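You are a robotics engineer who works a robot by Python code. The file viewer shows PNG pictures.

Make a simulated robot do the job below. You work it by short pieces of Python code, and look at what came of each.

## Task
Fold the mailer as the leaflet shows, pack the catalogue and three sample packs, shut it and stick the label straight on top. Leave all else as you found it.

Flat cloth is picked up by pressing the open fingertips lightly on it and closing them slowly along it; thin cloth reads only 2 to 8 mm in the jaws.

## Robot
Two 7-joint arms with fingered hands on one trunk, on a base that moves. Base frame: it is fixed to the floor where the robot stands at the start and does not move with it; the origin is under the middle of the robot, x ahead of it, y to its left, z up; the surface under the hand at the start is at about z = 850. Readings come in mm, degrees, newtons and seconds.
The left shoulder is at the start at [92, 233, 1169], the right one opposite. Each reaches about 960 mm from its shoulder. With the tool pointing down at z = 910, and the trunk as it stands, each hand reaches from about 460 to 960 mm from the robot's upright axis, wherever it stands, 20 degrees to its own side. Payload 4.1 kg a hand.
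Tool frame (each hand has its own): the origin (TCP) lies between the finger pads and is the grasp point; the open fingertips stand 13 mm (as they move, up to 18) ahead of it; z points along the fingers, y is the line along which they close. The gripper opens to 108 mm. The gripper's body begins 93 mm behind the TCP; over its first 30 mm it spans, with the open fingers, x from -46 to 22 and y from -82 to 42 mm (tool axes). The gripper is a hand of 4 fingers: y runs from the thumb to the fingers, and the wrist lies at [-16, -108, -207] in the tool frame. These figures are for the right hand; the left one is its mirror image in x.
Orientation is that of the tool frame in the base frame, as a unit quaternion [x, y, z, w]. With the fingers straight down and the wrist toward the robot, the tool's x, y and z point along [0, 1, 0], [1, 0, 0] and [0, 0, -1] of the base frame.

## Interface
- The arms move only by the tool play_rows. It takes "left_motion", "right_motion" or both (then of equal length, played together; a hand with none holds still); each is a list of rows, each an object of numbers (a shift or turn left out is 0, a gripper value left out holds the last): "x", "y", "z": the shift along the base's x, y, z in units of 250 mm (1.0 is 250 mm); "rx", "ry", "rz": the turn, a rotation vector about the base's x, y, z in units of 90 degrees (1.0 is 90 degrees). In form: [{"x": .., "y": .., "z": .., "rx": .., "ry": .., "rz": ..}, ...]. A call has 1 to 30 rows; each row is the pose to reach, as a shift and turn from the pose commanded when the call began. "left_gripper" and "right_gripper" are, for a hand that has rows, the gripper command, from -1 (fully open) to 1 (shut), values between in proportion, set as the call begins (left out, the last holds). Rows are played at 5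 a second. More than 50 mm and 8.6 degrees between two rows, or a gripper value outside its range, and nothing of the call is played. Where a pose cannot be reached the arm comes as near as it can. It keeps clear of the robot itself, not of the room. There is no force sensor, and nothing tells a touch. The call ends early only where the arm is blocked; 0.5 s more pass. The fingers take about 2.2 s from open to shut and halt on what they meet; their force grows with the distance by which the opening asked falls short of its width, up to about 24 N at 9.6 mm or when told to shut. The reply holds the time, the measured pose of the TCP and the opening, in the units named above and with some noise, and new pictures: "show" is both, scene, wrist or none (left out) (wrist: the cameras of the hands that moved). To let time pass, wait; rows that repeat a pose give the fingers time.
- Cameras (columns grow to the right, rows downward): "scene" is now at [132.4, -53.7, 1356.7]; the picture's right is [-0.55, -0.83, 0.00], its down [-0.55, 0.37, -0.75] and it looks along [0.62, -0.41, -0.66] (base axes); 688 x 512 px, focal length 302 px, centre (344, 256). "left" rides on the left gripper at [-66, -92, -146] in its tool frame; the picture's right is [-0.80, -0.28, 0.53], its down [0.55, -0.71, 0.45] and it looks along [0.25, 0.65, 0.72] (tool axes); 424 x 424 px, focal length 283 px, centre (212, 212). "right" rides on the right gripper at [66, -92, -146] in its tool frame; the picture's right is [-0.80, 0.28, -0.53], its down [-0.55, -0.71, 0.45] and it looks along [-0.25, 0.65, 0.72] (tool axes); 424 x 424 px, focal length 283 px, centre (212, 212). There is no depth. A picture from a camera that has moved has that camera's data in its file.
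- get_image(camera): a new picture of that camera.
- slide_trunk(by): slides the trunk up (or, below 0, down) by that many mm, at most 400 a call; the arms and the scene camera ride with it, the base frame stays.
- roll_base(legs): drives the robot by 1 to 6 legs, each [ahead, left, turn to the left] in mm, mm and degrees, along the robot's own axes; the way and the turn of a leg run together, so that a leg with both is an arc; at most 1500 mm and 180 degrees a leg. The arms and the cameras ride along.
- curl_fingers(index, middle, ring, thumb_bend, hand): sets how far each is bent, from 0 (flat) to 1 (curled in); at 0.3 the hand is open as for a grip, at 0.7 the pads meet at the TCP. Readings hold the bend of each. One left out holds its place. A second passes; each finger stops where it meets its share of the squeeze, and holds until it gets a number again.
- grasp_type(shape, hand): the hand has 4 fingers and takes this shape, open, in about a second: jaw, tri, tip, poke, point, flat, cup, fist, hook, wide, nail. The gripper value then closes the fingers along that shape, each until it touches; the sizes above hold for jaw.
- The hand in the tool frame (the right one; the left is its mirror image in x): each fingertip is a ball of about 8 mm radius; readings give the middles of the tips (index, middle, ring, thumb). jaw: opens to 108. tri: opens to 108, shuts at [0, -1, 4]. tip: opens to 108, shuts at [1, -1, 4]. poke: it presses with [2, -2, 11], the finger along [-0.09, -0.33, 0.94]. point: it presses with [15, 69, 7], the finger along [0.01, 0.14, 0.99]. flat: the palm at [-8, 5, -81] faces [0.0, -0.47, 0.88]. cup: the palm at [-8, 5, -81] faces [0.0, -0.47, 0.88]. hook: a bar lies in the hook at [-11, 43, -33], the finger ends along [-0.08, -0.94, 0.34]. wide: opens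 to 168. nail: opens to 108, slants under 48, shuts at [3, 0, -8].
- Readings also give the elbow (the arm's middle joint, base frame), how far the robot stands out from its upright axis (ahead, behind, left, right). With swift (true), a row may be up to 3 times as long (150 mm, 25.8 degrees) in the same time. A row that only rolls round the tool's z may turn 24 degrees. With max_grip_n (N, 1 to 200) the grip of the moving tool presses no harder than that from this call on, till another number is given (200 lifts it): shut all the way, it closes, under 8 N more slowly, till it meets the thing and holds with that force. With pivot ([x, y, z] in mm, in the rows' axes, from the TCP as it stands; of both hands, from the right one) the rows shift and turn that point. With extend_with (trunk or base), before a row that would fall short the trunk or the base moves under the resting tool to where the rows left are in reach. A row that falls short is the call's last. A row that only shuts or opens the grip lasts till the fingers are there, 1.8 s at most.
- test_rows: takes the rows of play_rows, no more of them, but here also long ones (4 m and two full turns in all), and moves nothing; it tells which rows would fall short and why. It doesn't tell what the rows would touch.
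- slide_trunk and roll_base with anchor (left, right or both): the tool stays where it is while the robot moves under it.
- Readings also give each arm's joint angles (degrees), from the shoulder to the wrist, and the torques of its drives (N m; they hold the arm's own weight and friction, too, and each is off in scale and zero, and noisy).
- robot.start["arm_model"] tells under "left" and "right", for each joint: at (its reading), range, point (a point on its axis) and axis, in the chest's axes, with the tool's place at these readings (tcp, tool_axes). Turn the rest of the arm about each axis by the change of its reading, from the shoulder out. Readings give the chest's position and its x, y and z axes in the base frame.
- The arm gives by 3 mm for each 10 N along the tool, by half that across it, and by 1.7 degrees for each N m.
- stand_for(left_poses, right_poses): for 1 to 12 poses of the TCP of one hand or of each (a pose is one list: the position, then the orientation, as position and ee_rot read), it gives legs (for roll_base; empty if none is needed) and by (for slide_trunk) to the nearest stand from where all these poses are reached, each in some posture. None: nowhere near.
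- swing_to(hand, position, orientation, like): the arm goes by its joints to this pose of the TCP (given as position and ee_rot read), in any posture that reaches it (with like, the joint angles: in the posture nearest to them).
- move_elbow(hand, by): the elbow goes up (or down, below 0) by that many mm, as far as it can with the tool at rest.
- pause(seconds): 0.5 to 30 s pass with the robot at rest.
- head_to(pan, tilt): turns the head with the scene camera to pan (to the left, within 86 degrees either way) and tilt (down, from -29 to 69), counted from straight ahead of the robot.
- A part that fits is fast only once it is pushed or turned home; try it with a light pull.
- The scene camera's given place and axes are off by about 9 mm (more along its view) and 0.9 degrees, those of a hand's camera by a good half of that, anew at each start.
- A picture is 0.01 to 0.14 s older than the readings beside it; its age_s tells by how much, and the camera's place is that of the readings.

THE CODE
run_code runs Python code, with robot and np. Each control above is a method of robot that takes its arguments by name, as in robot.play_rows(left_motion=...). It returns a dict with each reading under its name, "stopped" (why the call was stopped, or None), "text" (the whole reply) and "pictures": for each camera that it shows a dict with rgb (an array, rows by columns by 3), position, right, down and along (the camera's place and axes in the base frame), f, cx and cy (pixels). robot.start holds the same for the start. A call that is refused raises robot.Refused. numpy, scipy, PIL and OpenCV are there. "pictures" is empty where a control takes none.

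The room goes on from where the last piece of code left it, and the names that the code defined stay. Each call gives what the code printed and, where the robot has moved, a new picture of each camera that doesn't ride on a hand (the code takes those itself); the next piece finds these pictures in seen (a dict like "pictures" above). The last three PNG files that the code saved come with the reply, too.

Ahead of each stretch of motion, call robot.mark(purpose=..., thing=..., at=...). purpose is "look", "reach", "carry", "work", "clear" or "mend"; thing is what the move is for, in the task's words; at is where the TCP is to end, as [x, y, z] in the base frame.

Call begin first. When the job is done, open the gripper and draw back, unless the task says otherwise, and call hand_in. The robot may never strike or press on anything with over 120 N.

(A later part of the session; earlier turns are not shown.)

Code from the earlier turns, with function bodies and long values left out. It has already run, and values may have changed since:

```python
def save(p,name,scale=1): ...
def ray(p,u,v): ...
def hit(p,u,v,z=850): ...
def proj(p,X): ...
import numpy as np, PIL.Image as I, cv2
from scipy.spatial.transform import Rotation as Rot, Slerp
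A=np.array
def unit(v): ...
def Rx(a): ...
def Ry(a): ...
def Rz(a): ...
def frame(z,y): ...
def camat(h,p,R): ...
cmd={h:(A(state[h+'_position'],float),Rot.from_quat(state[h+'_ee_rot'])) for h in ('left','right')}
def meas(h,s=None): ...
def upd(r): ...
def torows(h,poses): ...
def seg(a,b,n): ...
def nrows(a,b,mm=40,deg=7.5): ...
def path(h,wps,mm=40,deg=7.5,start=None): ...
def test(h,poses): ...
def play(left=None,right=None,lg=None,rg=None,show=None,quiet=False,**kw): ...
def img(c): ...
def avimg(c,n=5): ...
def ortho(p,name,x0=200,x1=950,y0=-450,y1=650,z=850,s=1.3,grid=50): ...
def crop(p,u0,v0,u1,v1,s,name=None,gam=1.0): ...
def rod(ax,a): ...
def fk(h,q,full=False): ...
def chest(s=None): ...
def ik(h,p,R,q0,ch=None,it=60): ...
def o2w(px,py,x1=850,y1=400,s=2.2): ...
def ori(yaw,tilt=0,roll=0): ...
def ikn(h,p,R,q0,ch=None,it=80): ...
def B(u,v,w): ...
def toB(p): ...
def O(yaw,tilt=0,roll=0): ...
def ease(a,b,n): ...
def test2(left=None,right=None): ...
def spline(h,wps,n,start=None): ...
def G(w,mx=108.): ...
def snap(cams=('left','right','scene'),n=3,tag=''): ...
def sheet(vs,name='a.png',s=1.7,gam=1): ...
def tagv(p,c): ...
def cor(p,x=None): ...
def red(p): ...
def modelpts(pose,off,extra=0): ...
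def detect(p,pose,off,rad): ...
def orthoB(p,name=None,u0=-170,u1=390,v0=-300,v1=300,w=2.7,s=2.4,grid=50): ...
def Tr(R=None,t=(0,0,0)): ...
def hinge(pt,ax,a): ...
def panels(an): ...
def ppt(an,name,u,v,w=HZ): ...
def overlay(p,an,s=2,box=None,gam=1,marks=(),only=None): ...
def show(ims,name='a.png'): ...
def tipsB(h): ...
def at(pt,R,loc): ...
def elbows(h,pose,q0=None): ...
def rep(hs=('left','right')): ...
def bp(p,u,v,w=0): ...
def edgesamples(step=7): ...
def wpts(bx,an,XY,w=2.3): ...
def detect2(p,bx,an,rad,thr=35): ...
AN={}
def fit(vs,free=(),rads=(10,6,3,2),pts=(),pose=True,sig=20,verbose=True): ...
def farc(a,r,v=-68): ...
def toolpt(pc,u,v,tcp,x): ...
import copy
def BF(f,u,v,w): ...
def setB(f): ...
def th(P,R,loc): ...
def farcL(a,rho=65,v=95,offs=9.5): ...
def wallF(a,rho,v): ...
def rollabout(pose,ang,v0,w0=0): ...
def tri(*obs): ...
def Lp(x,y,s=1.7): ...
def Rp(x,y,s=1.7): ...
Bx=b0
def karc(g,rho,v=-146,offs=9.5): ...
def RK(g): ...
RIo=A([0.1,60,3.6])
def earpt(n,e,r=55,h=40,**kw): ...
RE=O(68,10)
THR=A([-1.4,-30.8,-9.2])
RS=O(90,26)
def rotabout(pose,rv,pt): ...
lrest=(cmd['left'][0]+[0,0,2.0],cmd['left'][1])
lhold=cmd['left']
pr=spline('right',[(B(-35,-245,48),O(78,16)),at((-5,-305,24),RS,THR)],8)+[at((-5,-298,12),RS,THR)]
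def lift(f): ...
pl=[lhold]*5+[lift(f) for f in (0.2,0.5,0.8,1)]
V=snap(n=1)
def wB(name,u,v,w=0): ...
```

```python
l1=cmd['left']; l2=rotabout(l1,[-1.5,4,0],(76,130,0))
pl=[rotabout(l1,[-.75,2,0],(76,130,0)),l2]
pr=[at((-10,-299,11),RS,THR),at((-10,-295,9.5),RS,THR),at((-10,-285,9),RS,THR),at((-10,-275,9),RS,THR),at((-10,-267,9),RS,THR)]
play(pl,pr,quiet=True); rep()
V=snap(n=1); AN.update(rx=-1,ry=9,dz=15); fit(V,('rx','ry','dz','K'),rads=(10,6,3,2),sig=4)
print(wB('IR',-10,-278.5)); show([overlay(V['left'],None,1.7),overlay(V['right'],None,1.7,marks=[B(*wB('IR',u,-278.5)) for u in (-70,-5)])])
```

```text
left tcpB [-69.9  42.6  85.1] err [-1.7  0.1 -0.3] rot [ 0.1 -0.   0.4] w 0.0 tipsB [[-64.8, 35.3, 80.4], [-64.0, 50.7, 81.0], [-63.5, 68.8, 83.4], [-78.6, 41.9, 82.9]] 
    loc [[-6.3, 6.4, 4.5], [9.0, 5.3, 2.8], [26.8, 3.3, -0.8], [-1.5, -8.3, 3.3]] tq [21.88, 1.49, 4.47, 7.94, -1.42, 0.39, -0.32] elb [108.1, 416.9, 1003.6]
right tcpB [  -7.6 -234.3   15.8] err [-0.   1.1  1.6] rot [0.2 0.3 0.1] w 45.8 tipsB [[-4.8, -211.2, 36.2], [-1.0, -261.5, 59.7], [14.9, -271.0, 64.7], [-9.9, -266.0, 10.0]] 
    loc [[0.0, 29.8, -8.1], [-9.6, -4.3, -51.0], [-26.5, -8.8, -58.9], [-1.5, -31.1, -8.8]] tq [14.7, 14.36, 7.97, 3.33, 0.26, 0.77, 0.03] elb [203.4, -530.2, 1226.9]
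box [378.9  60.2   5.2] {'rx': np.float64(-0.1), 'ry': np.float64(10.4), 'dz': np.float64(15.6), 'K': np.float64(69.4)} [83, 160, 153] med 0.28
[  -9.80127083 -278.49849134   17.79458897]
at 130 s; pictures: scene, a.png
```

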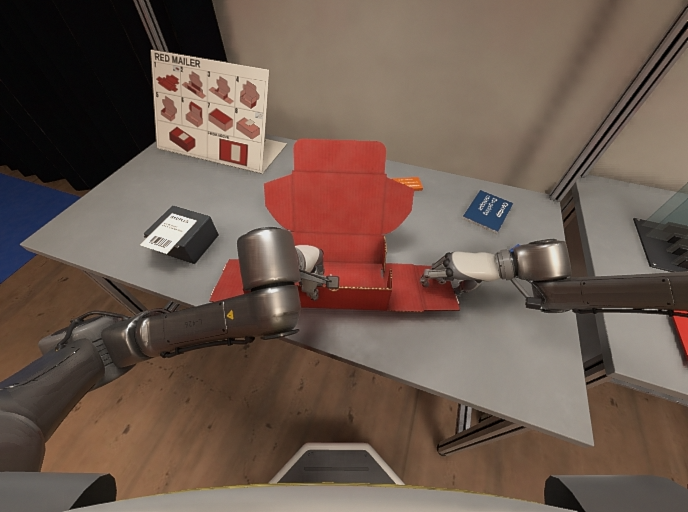

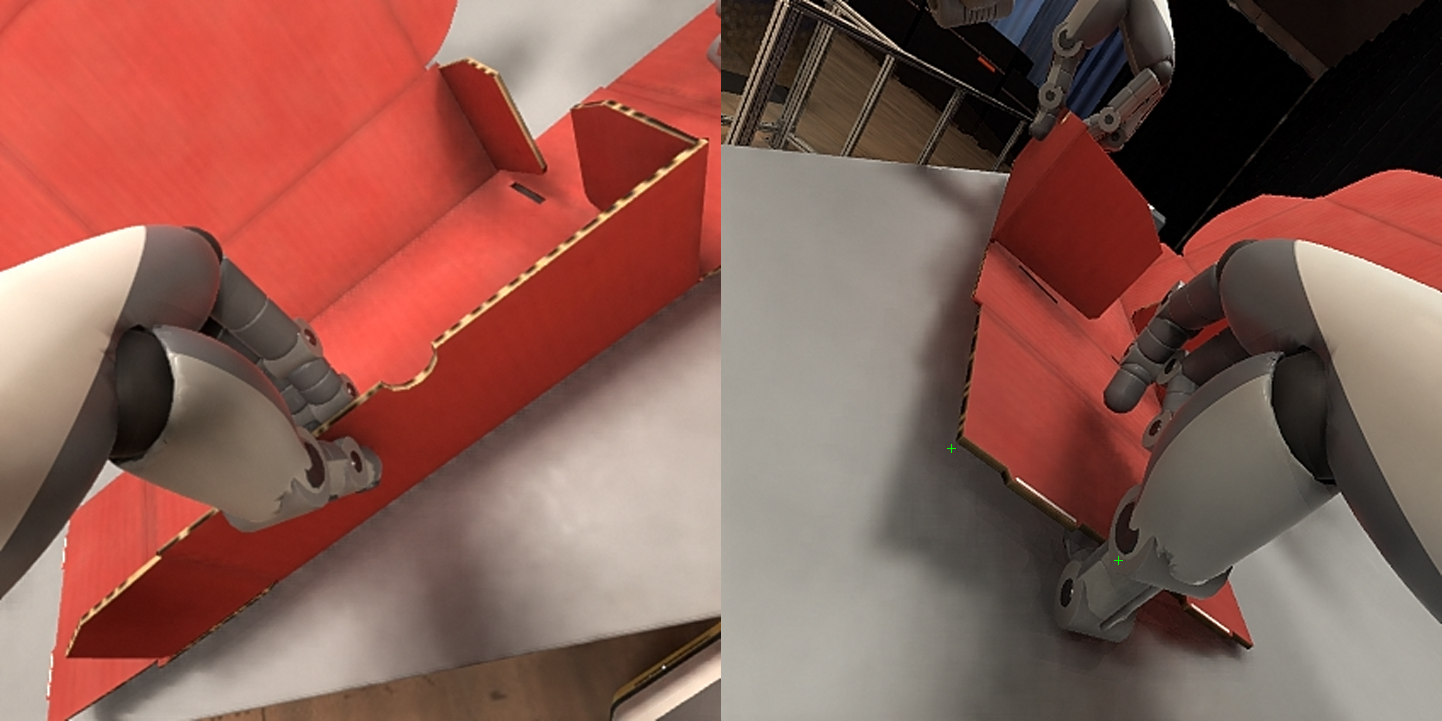

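```python
for k in ('rx','ry','dz'): AN[k]=0
setB((379.5,58.5,5.1))
def sidept(n,S,th,r=60,u=-10,offs=8.0,fT=0.5):
    s=1 if n=='L' else -1; return ppt({'S'+n:S,'T'+n:th*fT,'I'+n:th*(1-fT)},'I'+n,u,s*(205+r),-offs)
robot.mark(purpose="work",thing="mailer's right side wall",at=at(sidept('R',90,25),O(90,12),THR)[0].round().tolist())
pl=[l1,lift(0.4),lrest,lhold]
pr=[at((-10,-267,w_),RS,THR) for w_ in (9.5,10,11,13)]
seq=[(12,6),(20,10),(29,13),(38,15),(47,16),(56,17),(65,17),(74,18),(82,18),(90,22)]
pr+=[at(sidept('R',S,t,r=61),O(90,np.interp(S,[10,90],[26,12])),THR) for S,t in seq]
test2(pl+[pl[-1]]*(len(pr)-4),pr)
play(pl,pr,quiet=True); rep()
V=snap(n=1); AN.update(SR=88,TR=11,IR=11); fit(V,('K',),rads=(6,3,2),sig=4)
show([overlay(V['left'],AN,1.7),overlay(V['right'],AN,1.7)])
```

```text
every row is in reach
left fingertips at the last pose, as now bent (base frame): [[302.0, 84.0, 901.0], [302.0, 99.0, 902.0], [300.0, 117.0, 906.0], [288.0, 89.0, 901.0]]
right fingertips at the last pose, as now bent (base frame): [[371.0, 12.0, 1009.0], [385.0, -29.0, 1044.0], [403.0, -33.0, 1051.0], [378.0, -47.0, 997.0]]
left tcpB [-81.   40.5  55.7] err [-2.   1.9  2.2] rot [ 0.  -0.1  0. ] w 0.8 tipsB [[-75.6, 30.9, 52.5], [-73.1, 48.9, 53.0], [-74.5, 66.6, 56.6], [-88.7, 39.9, 53.4]] 
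    loc [[-8.8, 6.4, 3.4], [9.4, 6.7, 3.0], [26.8, 3.3, -0.8], [-1.5, -7.6, 2.0]] tq [17.55, 0.81, 3.47, 8.39, -0.9, 0.66, -0.23] elb [87.9, 415.2, 990.8]
right tcpB [-10.9 -72.1 142.7] err [ 0.5  1.1 -1. ] rot [-0.2 -0.1 -0.2] w 45.4 tipsB [[-10.8, -44.6, 156.7], [-1.3, -86.8, 191.7], [15.5, -92.9, 198.6], [-10.2, -103.0, 145.1]] 
    loc [[0.0, 29.8, -8.1], [-9.6, -4.3, -51.0], [-26.5, -8.8, -58.9], [-0.7, -29.7, -8.7]] tq [18.85, 7.07, 8.76, 2.16, 0.22, 0.21, -0.01] elb [295.5, -429.3, 1357.2]
box [378.5  58.5   4.9] {'K': np.float64(69.4)} [14, 21, 175] med 0.39
at 133 s; pictures: scene, a.png
```

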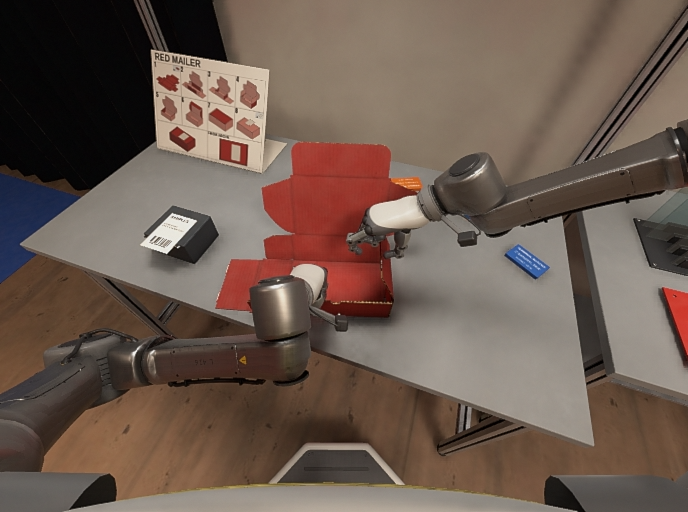

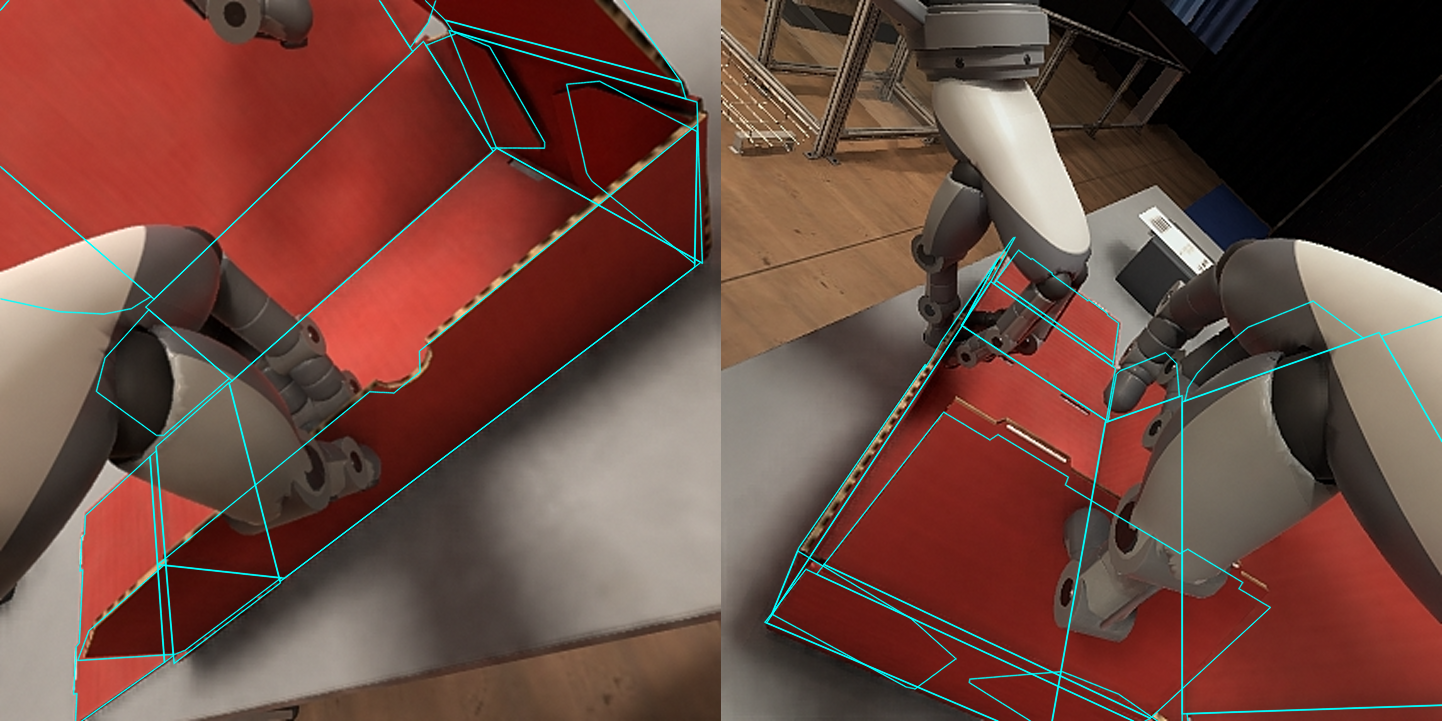

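```python
robot.mark(purpose="work",thing="mailer's right side wall (roll over)",at=at(sidept('R',90,95),O(90,4),THR)[0].round().tolist())
pr=[at(sidept('R',90,t,r=59),O(90,np.interp(t,[22,95],[12,4])),THR) for t in (36,50,65,80,95)]
play(None,pr,quiet=True); rep()
V=snap(n=1); AN.update(SR=90,TR=47,IR=47); fit(V,('K',),rads=(6,3,2),sig=4)
show([overlay(V['left'],None,4,(230,0,424,180),gam=0.6),overlay(V['right'],AN,1.7,gam=0.7)])
show([overlay(V['left'],AN,4,(230,0,424,180),gam=0.6),overlay(V['scene'],AN,4,(280,140,460,330),gam=0.7)],'b.png')
```

```text
left tcpB [-80.9  37.7  53.9] err [-2.7 -0.6  0.4] rot [ 0.  -0.1  0.1] w 0.0 tipsB [[-75.7, 28.6, 50.9], [-73.0, 46.2, 51.2], [-74.4, 65.2, 54.9], [-88.1, 37.3, 50.7]] 
    loc [[-8.4, 6.1, 3.2], [9.4, 6.7, 3.0], [28.1, 3.2, -0.9], [-1.3, -7.2, 2.9]] tq [18.11, 2.14, 4.01, 7.05, -1.12, 0.14, -0.29] elb [86.9, 409.1, 988.6]
right tcpB [-11.5 -23.   82.7] err [-0.1  1.3  1.3] rot [-0.1  0.3  0.3] w 43.4 tipsB [[-11.6, 6.1, 92.8], [-1.6, -30.8, 133.2], [15.3, -35.7, 140.7], [-11.2, -52.3, 89.0]] 
    loc [[0.0, 29.8, -8.1], [-9.6, -4.3, -51.0], [-26.5, -8.8, -58.9], [-0.1, -28.8, -8.3]] tq [19.18, 6.5, 6.62, 2.24, -0.06, 0.01, -0.04] elb [335.2, -341.7, 1347.3]
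box [379.5  56.4   5. ] {'K': np.float64(75.7)} [81, 15, 175] med 0.33
at 135 s; pictures: scene, a.png, b.png
```

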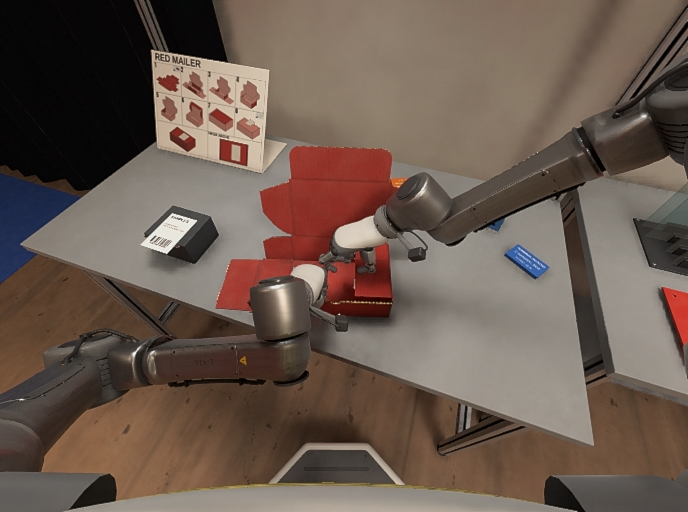

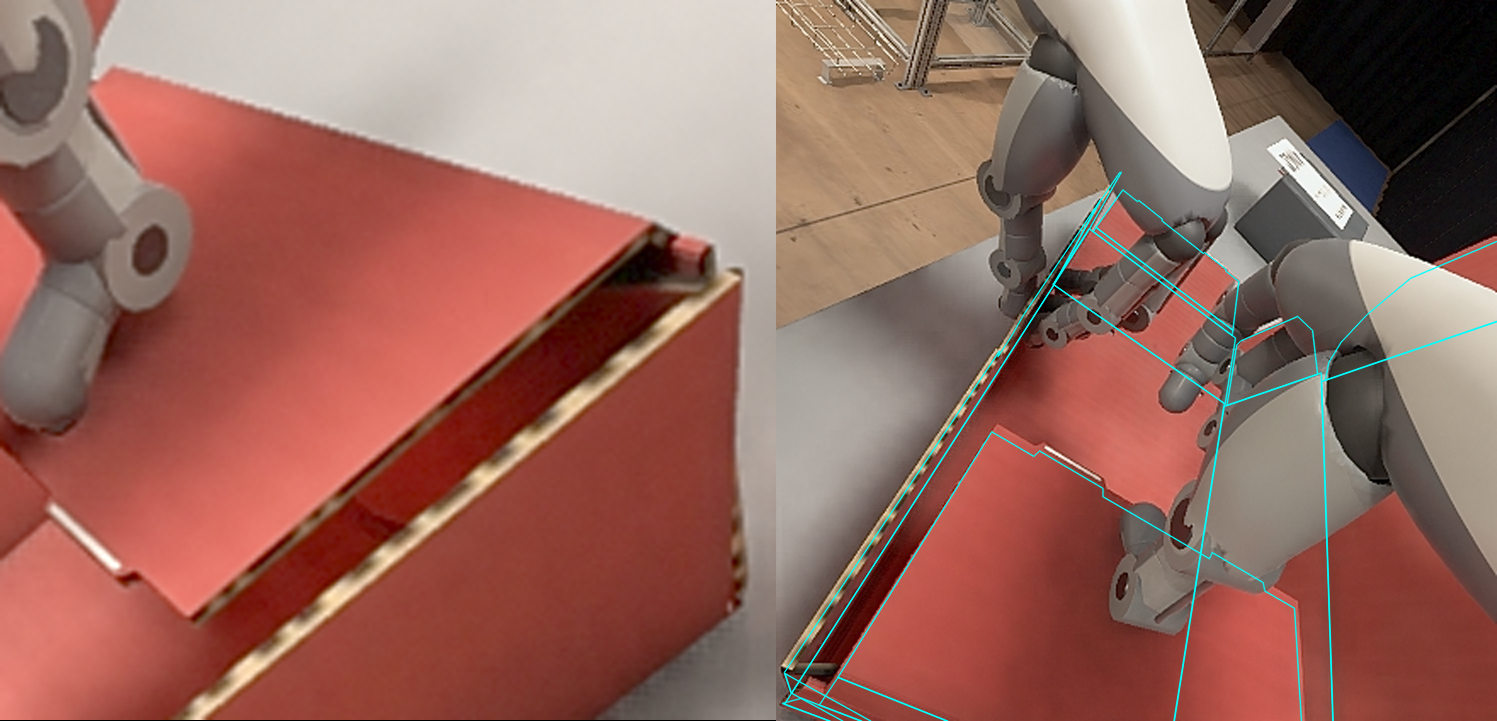

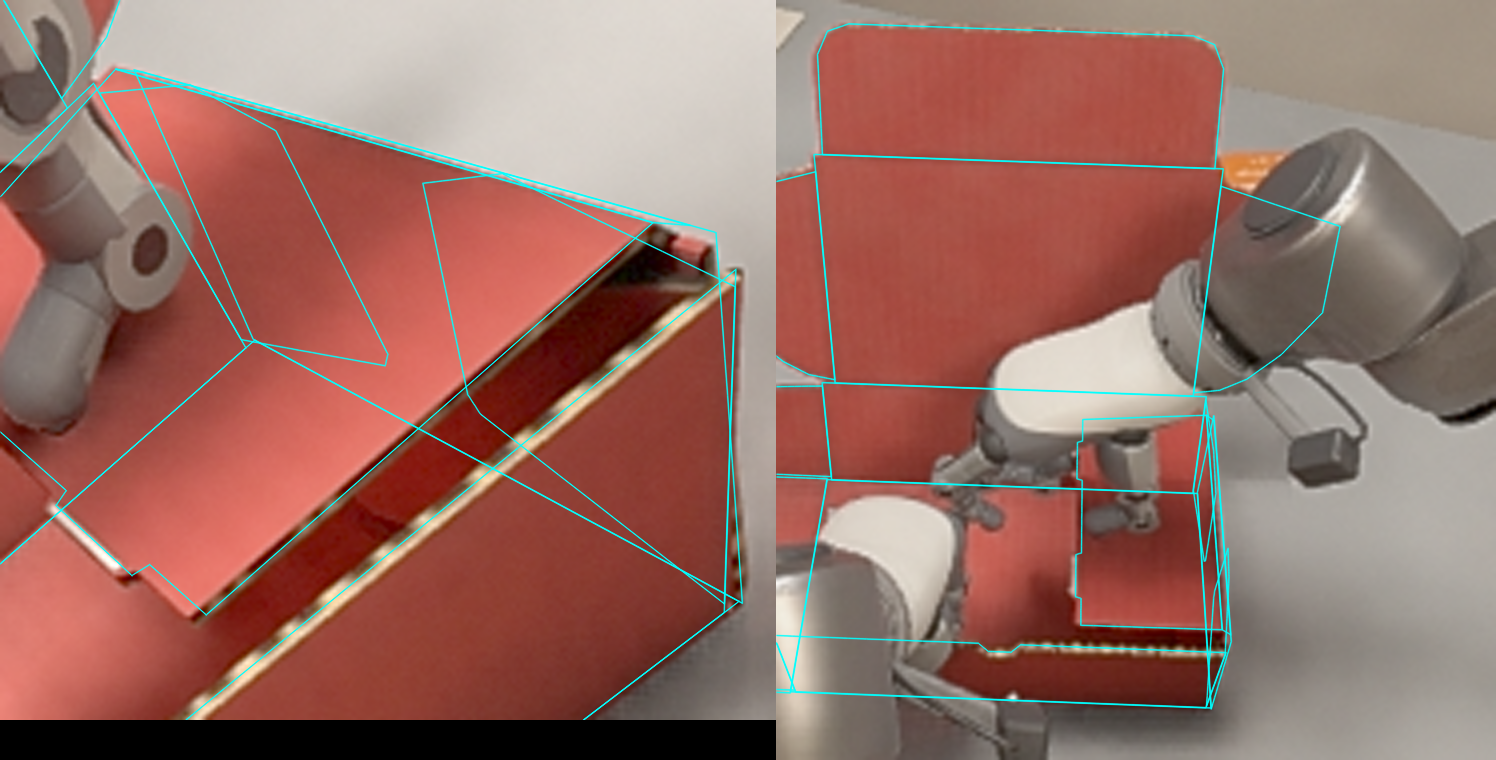

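```python
robot.mark(purpose="reach",thing="mailer's right side wall (take it with the fingers)",at=B(-5,-205,165).round().tolist())
pr=[at(sidept('R',S,t,r=60),O(90,tl_),THR) for S,t,tl_ in ((90,80,6),(88,64,8),(78,54,10),(66,48,10))]
pr+=spline('right',[at((-10,-168,158),O(90,10),THR),at((-12,-235,160),O(90,6),THR)],5,start=pr[-1])
play(None,pr,quiet=True)
r=robot.grasp_type(shape='jaw',hand='right'); upd(r); rep()
V=snap(n=1); AN.update(SR=62,TR=28,IR=28,K=73); fit(V,('K',),rads=(6,3,2),sig=4)
show([overlay(V['left'],AN,1.7,gam=0.7),overlay(V['right'],AN,1.7,gam=0.7)]); show([overlay(V['scene'],AN,4,(280,140,480,330),gam=0.7)],'b.png')
```

```text
left tcpB [-79.9  41.5  54.6] err [-1.   1.   1.1] rot [ 0.2 -0.1  0.1] w 0.0 tipsB [[-74.9, 30.4, 50.5], [-72.5, 50.7, 50.8], [-72.3, 68.0, 56.8], [-87.0, 41.2, 51.3]] 
    loc [[-10.4, 6.1, 4.3], [10.0, 6.1, 4.1], [27.2, 4.4, -1.9], [-1.1, -7.1, 3.0]] tq [17.79, 1.38, 3.47, 7.85, -1.15, 0.02, -0.34] elb [87.6, 414.6, 987.6]
right tcpB [ -16.1 -202.   153.2] err [-2.7  1.4 -0.9] rot [ 0.3 -0.  -0. ] w 101.0 tipsB [[-23.9, -142.0, 155.8], [-5.4, -147.2, 154.8], [12.0, -150.8, 156.7], [-8.8, -260.9, 144.4]] 
    loc [[7.9, 59.9, 4.0], [-10.6, 54.6, 4.4], [-28.0, 51.3, 2.2], [-7.3, -59.5, 2.3]] tq [17.78, 5.82, 7.59, 0.96, 0.6, 0.1, 0.0] elb [232.7, -488.6, 1395.4]
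box [380.1  50.    2.5] {'K': np.float64(75.8)} [15, 37, 165] med 0.31
at 138 s; pictures: scene, a.png, b.png
```

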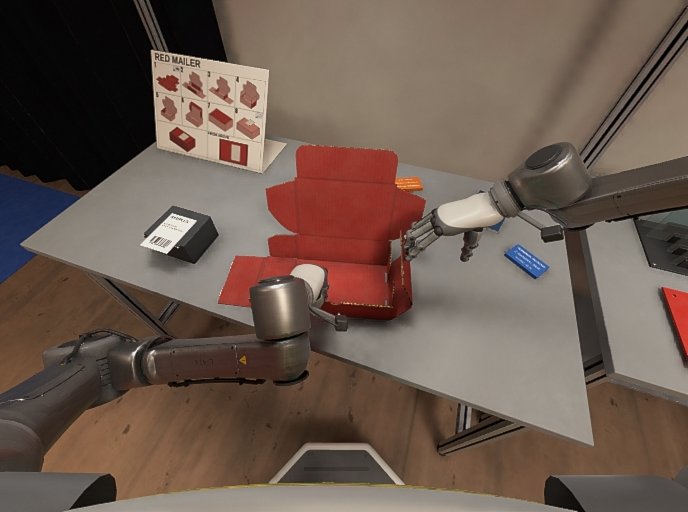

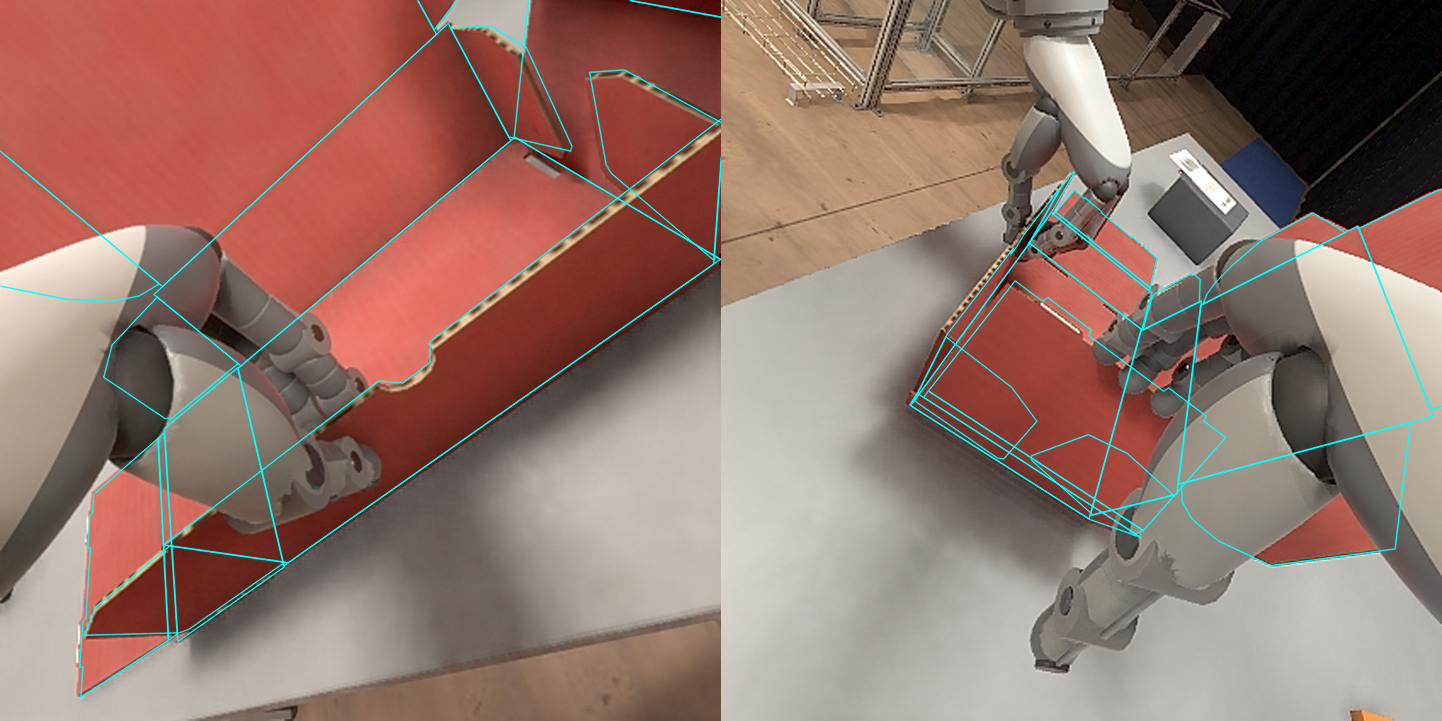

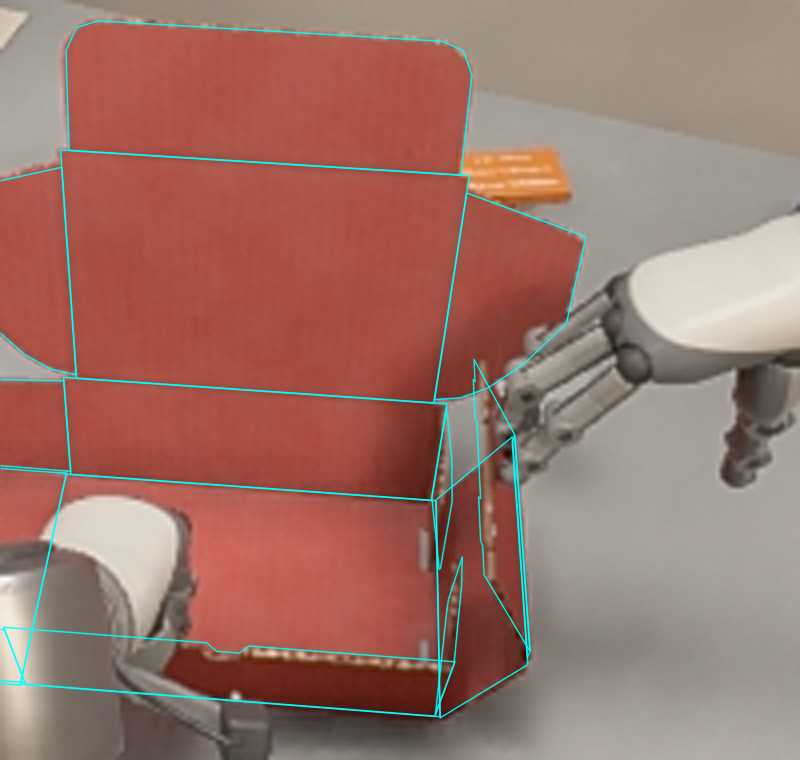

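```python
def FJ(w): return A([-10,w/2+8,4.])
RJ=O(90,0)
robot.mark(purpose="work",thing="mailer's right side wall (roll over and seat)",at=B(-5,-117,26).round().tolist())
pr=[at((5,-150,142),O(90,5),FJ(98)),at((5,-149,130),O(90,4),FJ(88)),at((5,-143,124),O(90,3),FJ(78))]
pr+=[at(sidept('R',S,t,r=57,u=5),RJ,FJ(68)) for S,t in ((66,55),(77,58),(88,62),(91,76),(91,90),(91,103),(91,115))]
play(None,pr,rg=G(68),quiet=True)
pr=[at(sidept('R',91,t,r=57,u=5),RJ,FJ(w_)) for t,w_ in ((128,58),(140,47),(150,42))]
play(None,pr,rg=G(42),quiet=True); rep()
V=snap(n=1); AN.update(SR=88,TR=75,IR=75,K=80); fit(V,('K',),rads=(6,3,2),sig=4)
show([overlay(V['left'],None,4,(230,0,424,180),gam=0.6),overlay(V['right'],AN,1.7,gam=0.7)])
show([overlay(V['left'],AN,4,(230,0,424,180),gam=0.6),overlay(V['scene'],AN,4,(280,140,460,330),gam=0.7)],'b.png')
```

```text
STOPPED stopped in row 3 (right hand): the arm was blocked; the commanded pose is now the measured one
t: 141.9
left_position: [298.0, 90.8, 905.6]
left_ee_rot: [0.719, 0.695, 0.012, 0.012]
left_gripper_width: 0.0
left_shape: jaw
left_bend: [0.7, 0.71, 0.72, 0.7]
left_fingertips: [[-9.5, 5.9, 4.0], [9.8, 6.8, 3.0], [27.2, 4.4, -1.9], [-0.3, -8.7, 3.0]]
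left_joint angles: [30.2, 30.5, -69.5, 134.7, 0.9, -101.0, 73.8]
left_joint torques: [17.43, 1.45, 3.29, 7.82, -1.11, 0.28, -0.29]
left_elbow: [88.9, 413.4, 988.0]
right_position: [382.7, -42.0, 927.4]
right_ee_rot: [-0.023, 0.999, 0.043, 0.004]
right_gripper_width: 53.7
right_shape: jaw
right_bend: [0.51, 0.52, 0.54, 0.5]
right_fingertips: [[9.0, 32.8, 4.1], [-8.7, 31.9, 2.3], [-27.8, 29.9, 0.1], [-3.0, -36.1, 3.4]]
right_joint angles: [87.8, 57.1, -124.0, 109.1, -9.5, 10.5, 78.8]
right_joint torques: [15.25, 7.18, 4.41, 0.51, -0.07, -0.51, -0.15]
right_elbow: [306.8, -413.3, 1332.3]
right joints allow a turn about the tool's z of: [150.0, -360.0]
trunk travel left (down, up): [-783.0, 157.0]
robot x, y, heading: [-143.4, -7.7, 6.6]
stands out: [572.0, 289.0, 459.0, 543.0]
chest position: [-139.4, -8.6, 1275.6]
chest axes: [[0.9932, 0.1166, -0.0033], [-0.1166, 0.9932, 0.0008], [0.0033, -0.0004, 1.0]]
head pan, tilt: [0.0, 51.9]
stopped in row 3 (right hand): the arm was blocked; the commanded pose is now the measured one
left tcpB [-80.2  44.3  54.6] err [0.7 0.8 1.1] rot [0.  0.1 0.1] w 0.0 tipsB [[-75.0, 34.3, 50.8], [-72.6, 53.5, 51.8], [-73.8, 71.1, 56.7], [-88.8, 44.6, 51.3]] 
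    loc [[-9.5, 5.9, 4.0], [9.8, 6.8, 3.0], [27.2, 4.4, -1.9], [-0.3, -8.7, 3.0]] tq [17.43, 1.45, 3.29, 7.82, -1.11, 0.28, -0.29] elb [88.9, 413.4, 988.0]
right tcpB [ -1.4 -92.1  76.4] err [0. 0. 0.] rot [0. 0. 0.] w 53.7 tipsB [[-10.4, -59.1, 75.0], [7.2, -60.1, 76.9], [26.3, -62.2, 79.1], [1.8, -127.7, 69.9]] 
    loc [[9.0, 32.8, 4.1], [-8.7, 31.9, 2.3], [-27.8, 29.9, 0.1], [-3.0, -36.1, 3.4]] tq [15.25, 7.18, 4.41, 0.51, -0.07, -0.51, -0.15] elb [306.8, -413.3, 1332.3]
box [379.1  51.6   2.5] {'K': np.float64(76.6)} [45, 58, 147] med 0.52
at 142 s; pictures: scene, a.png, b.png
```

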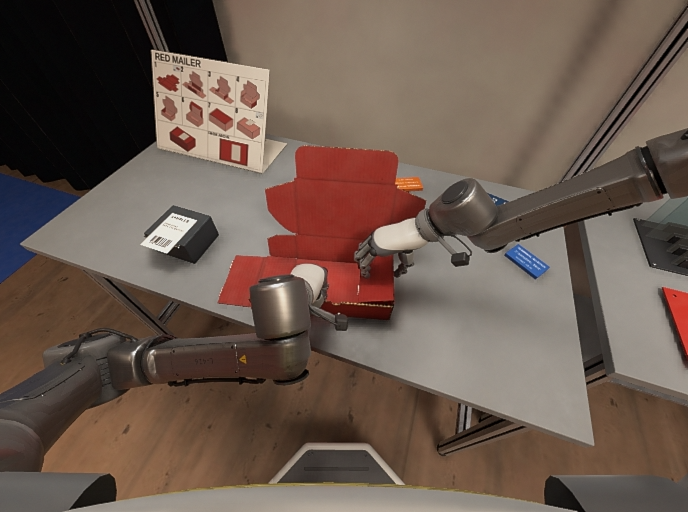

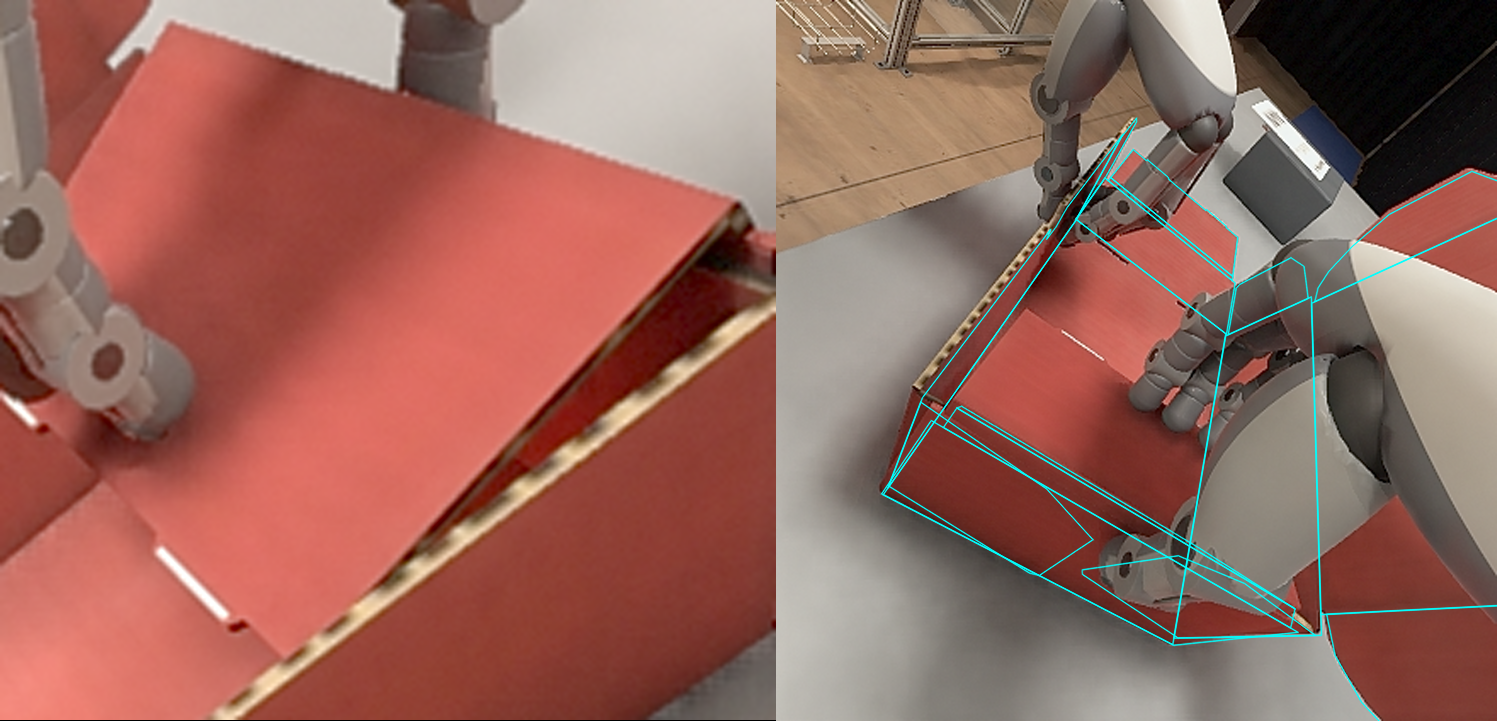

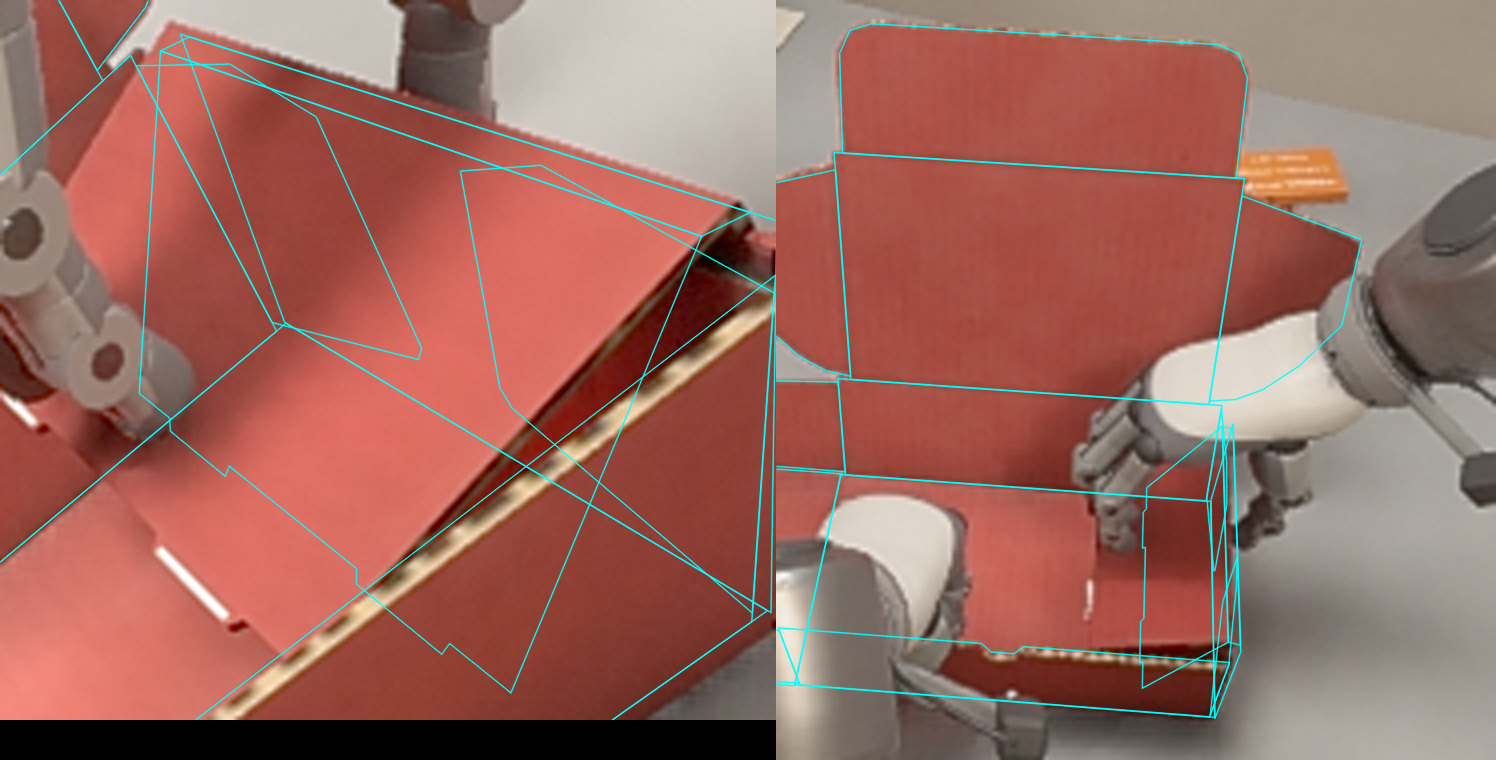

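```python
robot.mark(purpose="mend",thing="mailer's back wall (hold it upright)",at=B(110,220,165).round().tolist())
AN.update(SR=91,TR=50,IR=50,K=76.6)
pr=[at(sidept('R',91,t,r=57,u=5),RJ,FJ(w_)) for t,w_ in ((98,62),(88,66))]
play([cmd['left']]*2+[(B(-80,48,70),O(0,2)),(B(-78,62,100),O(-5,2)),(B(-70,85,125),O(-12,3))],pr,lg=G(70),rg=G(68),quiet=True)
r=robot.move_elbow(hand='left',by=220); upd(r); print(r['left_elbow'],r['stopped'])
LIo=A([-8.8,61.1,4.2]); LE=O(-70,10)
pl=spline('left',[at((20,205,160),O(-45,7),LIo),at((120,215,168),LE,LIo),at((145,185,166),LE,LIo),at((138,160,166),LE,LIo)],13)
print(test('left',pl+[at((64,158,172),LE,LIo)]))
play(pl,None,lg=-1,quiet=True); rep()
V=snap(n=1); AN.update(TR=44,IR=44); fit(V,('K','lid'),rads=(10,6,3,2),sig=4)
show([overlay(V['left'],AN,1.7,gam=0.7),overlay(V['right'],AN,1.7,gam=0.7)])
```

```text
[89.0, 450.6, 1017.5] None
every row is in reach
left fingertips at the last pose, as now bent (base frame): [[428.0, 228.0, 1020.0], [445.0, 235.0, 1020.0], [462.0, 243.0, 1024.0], [408.0, 311.0, 1006.0]]
left tcpB [125.1 221.  159.2] err [-0.3  0.8 -0.3] rot [-0.2 -0.  -0. ] w 105.4 tipsB [[137.5, 160.7, 165.4], [154.5, 167.0, 165.7], [172.3, 172.5, 169.9], [110.7, 279.9, 147.0]] 
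    loc [[-9.0, 61.0, 4.7], [9.1, 61.0, 4.3], [27.8, 62.6, 0.3], [6.5, -61.5, 1.4]] tq [33.06, 6.97, 4.09, 8.14, -0.21, 0.81, -0.24] elb [143.4, 426.6, 1036.7]
right tcpB [ -6.  -99.9  94.8] err [-1.  -1.6 -4. ] rot [-1.4  0.1  0. ] w 68.2 tipsB [[-13.6, -58.2, 89.8], [3.2, -59.0, 90.2], [22.1, -57.2, 93.8], [-1.4, -142.1, 91.8]] 
    loc [[7.6, 41.9, 4.0], [-9.2, 41.0, 3.6], [-28.1, 42.8, -0.1], [-4.6, -42.1, 4.0]] tq [20.24, 6.14, 6.47, 0.87, 0.28, -0.02, -0.01] elb [316.3, -383.9, 1386.7]
box [380.9  55.3   0.5] {'K': np.float64(77.9), 'lid': np.float64(1.2)} [99, 51, 115] med 0.36
at 148 s; pictures: scene, a.png
```

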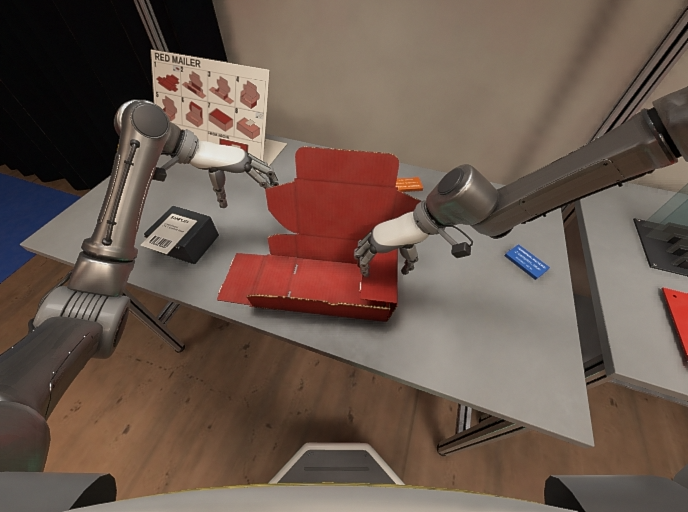

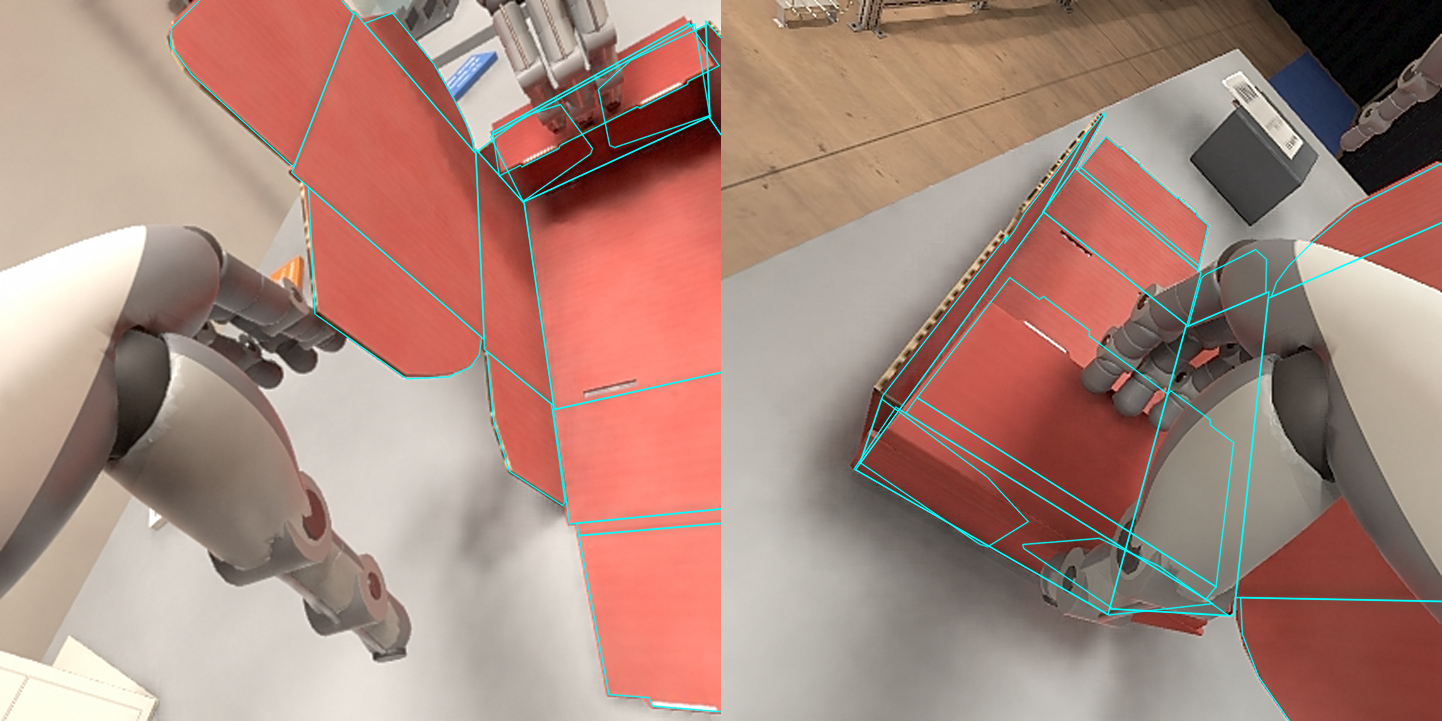

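```python
pm,Rm=meas('right'); cmd['right']=(pm-[0,0,0.7],Rm)
pl=[at((u,158,w_),LE,LIo) for u,w_ in ((122,167),(105,169),(88,170),(74,170),(66,170))]
pr=[at((5,-56,93),RJ,FJ(68))]
play(pl,pr,quiet=True); rep()
V=snap(n=1); AN.update(SR=85,K=89,lid=6,WL=8); fit(V,('K','lid','WL'),rads=(10,6,3,2),sig=4)
show([overlay(V['left'],None,4,(244,0,424,150),gam=0.5),overlay(V['right'],AN,1.7,gam=0.7)]); show([overlay(V['left'],AN,1.7,gam=0.7),overlay(V['scene'],AN,4,(260,140,460,330),gam=0.7)],'b.png')
```

```text
left tcpB [ 50.2 216.9 163.2] err [-1.2 -0.9 -0.3] rot [-0.2 -0.1  0.1] w 105.9 tipsB [[65.4, 157.8, 170.3], [81.4, 163.9, 169.8], [99.1, 170.2, 174.0], [33.5, 275.2, 150.9]] 
    loc [[-8.1, 60.8, 3.7], [9.1, 61.0, 4.3], [27.8, 62.6, 0.3], [6.5, -61.5, 1.4]] tq [27.12, 6.59, 3.8, 8.39, -0.1, 0.64, -0.24] elb [96.1, 436.6, 1010.0]
right tcpB [ -3.5 -98.5  98.6] err [ 0.1 -0.2  1.6] rot [-0.3  0.1  0. ] w 68.5 tipsB [[-12.6, -56.9, 94.4], [4.5, -56.1, 94.8], [23.1, -54.7, 98.4], [2.6, -140.4, 94.8]] 
    loc [[7.6, 41.9, 4.0], [-9.5, 42.1, 3.5], [-28.1, 42.8, -0.1], [-4.6, -42.1, 4.0]] tq [19.68, 6.36, 6.87, 0.72, 0.22, -0.15, -0.08] elb [309.9, -388.4, 1385.4]
box [380.8  52.1   4.9] {'K': np.float64(93.0), 'lid': np.float64(1.8), 'WL': np.float64(0.6)} [79, 60, 118] med 0.5
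at 150 s; pictures: scene, a.png, b.png
```

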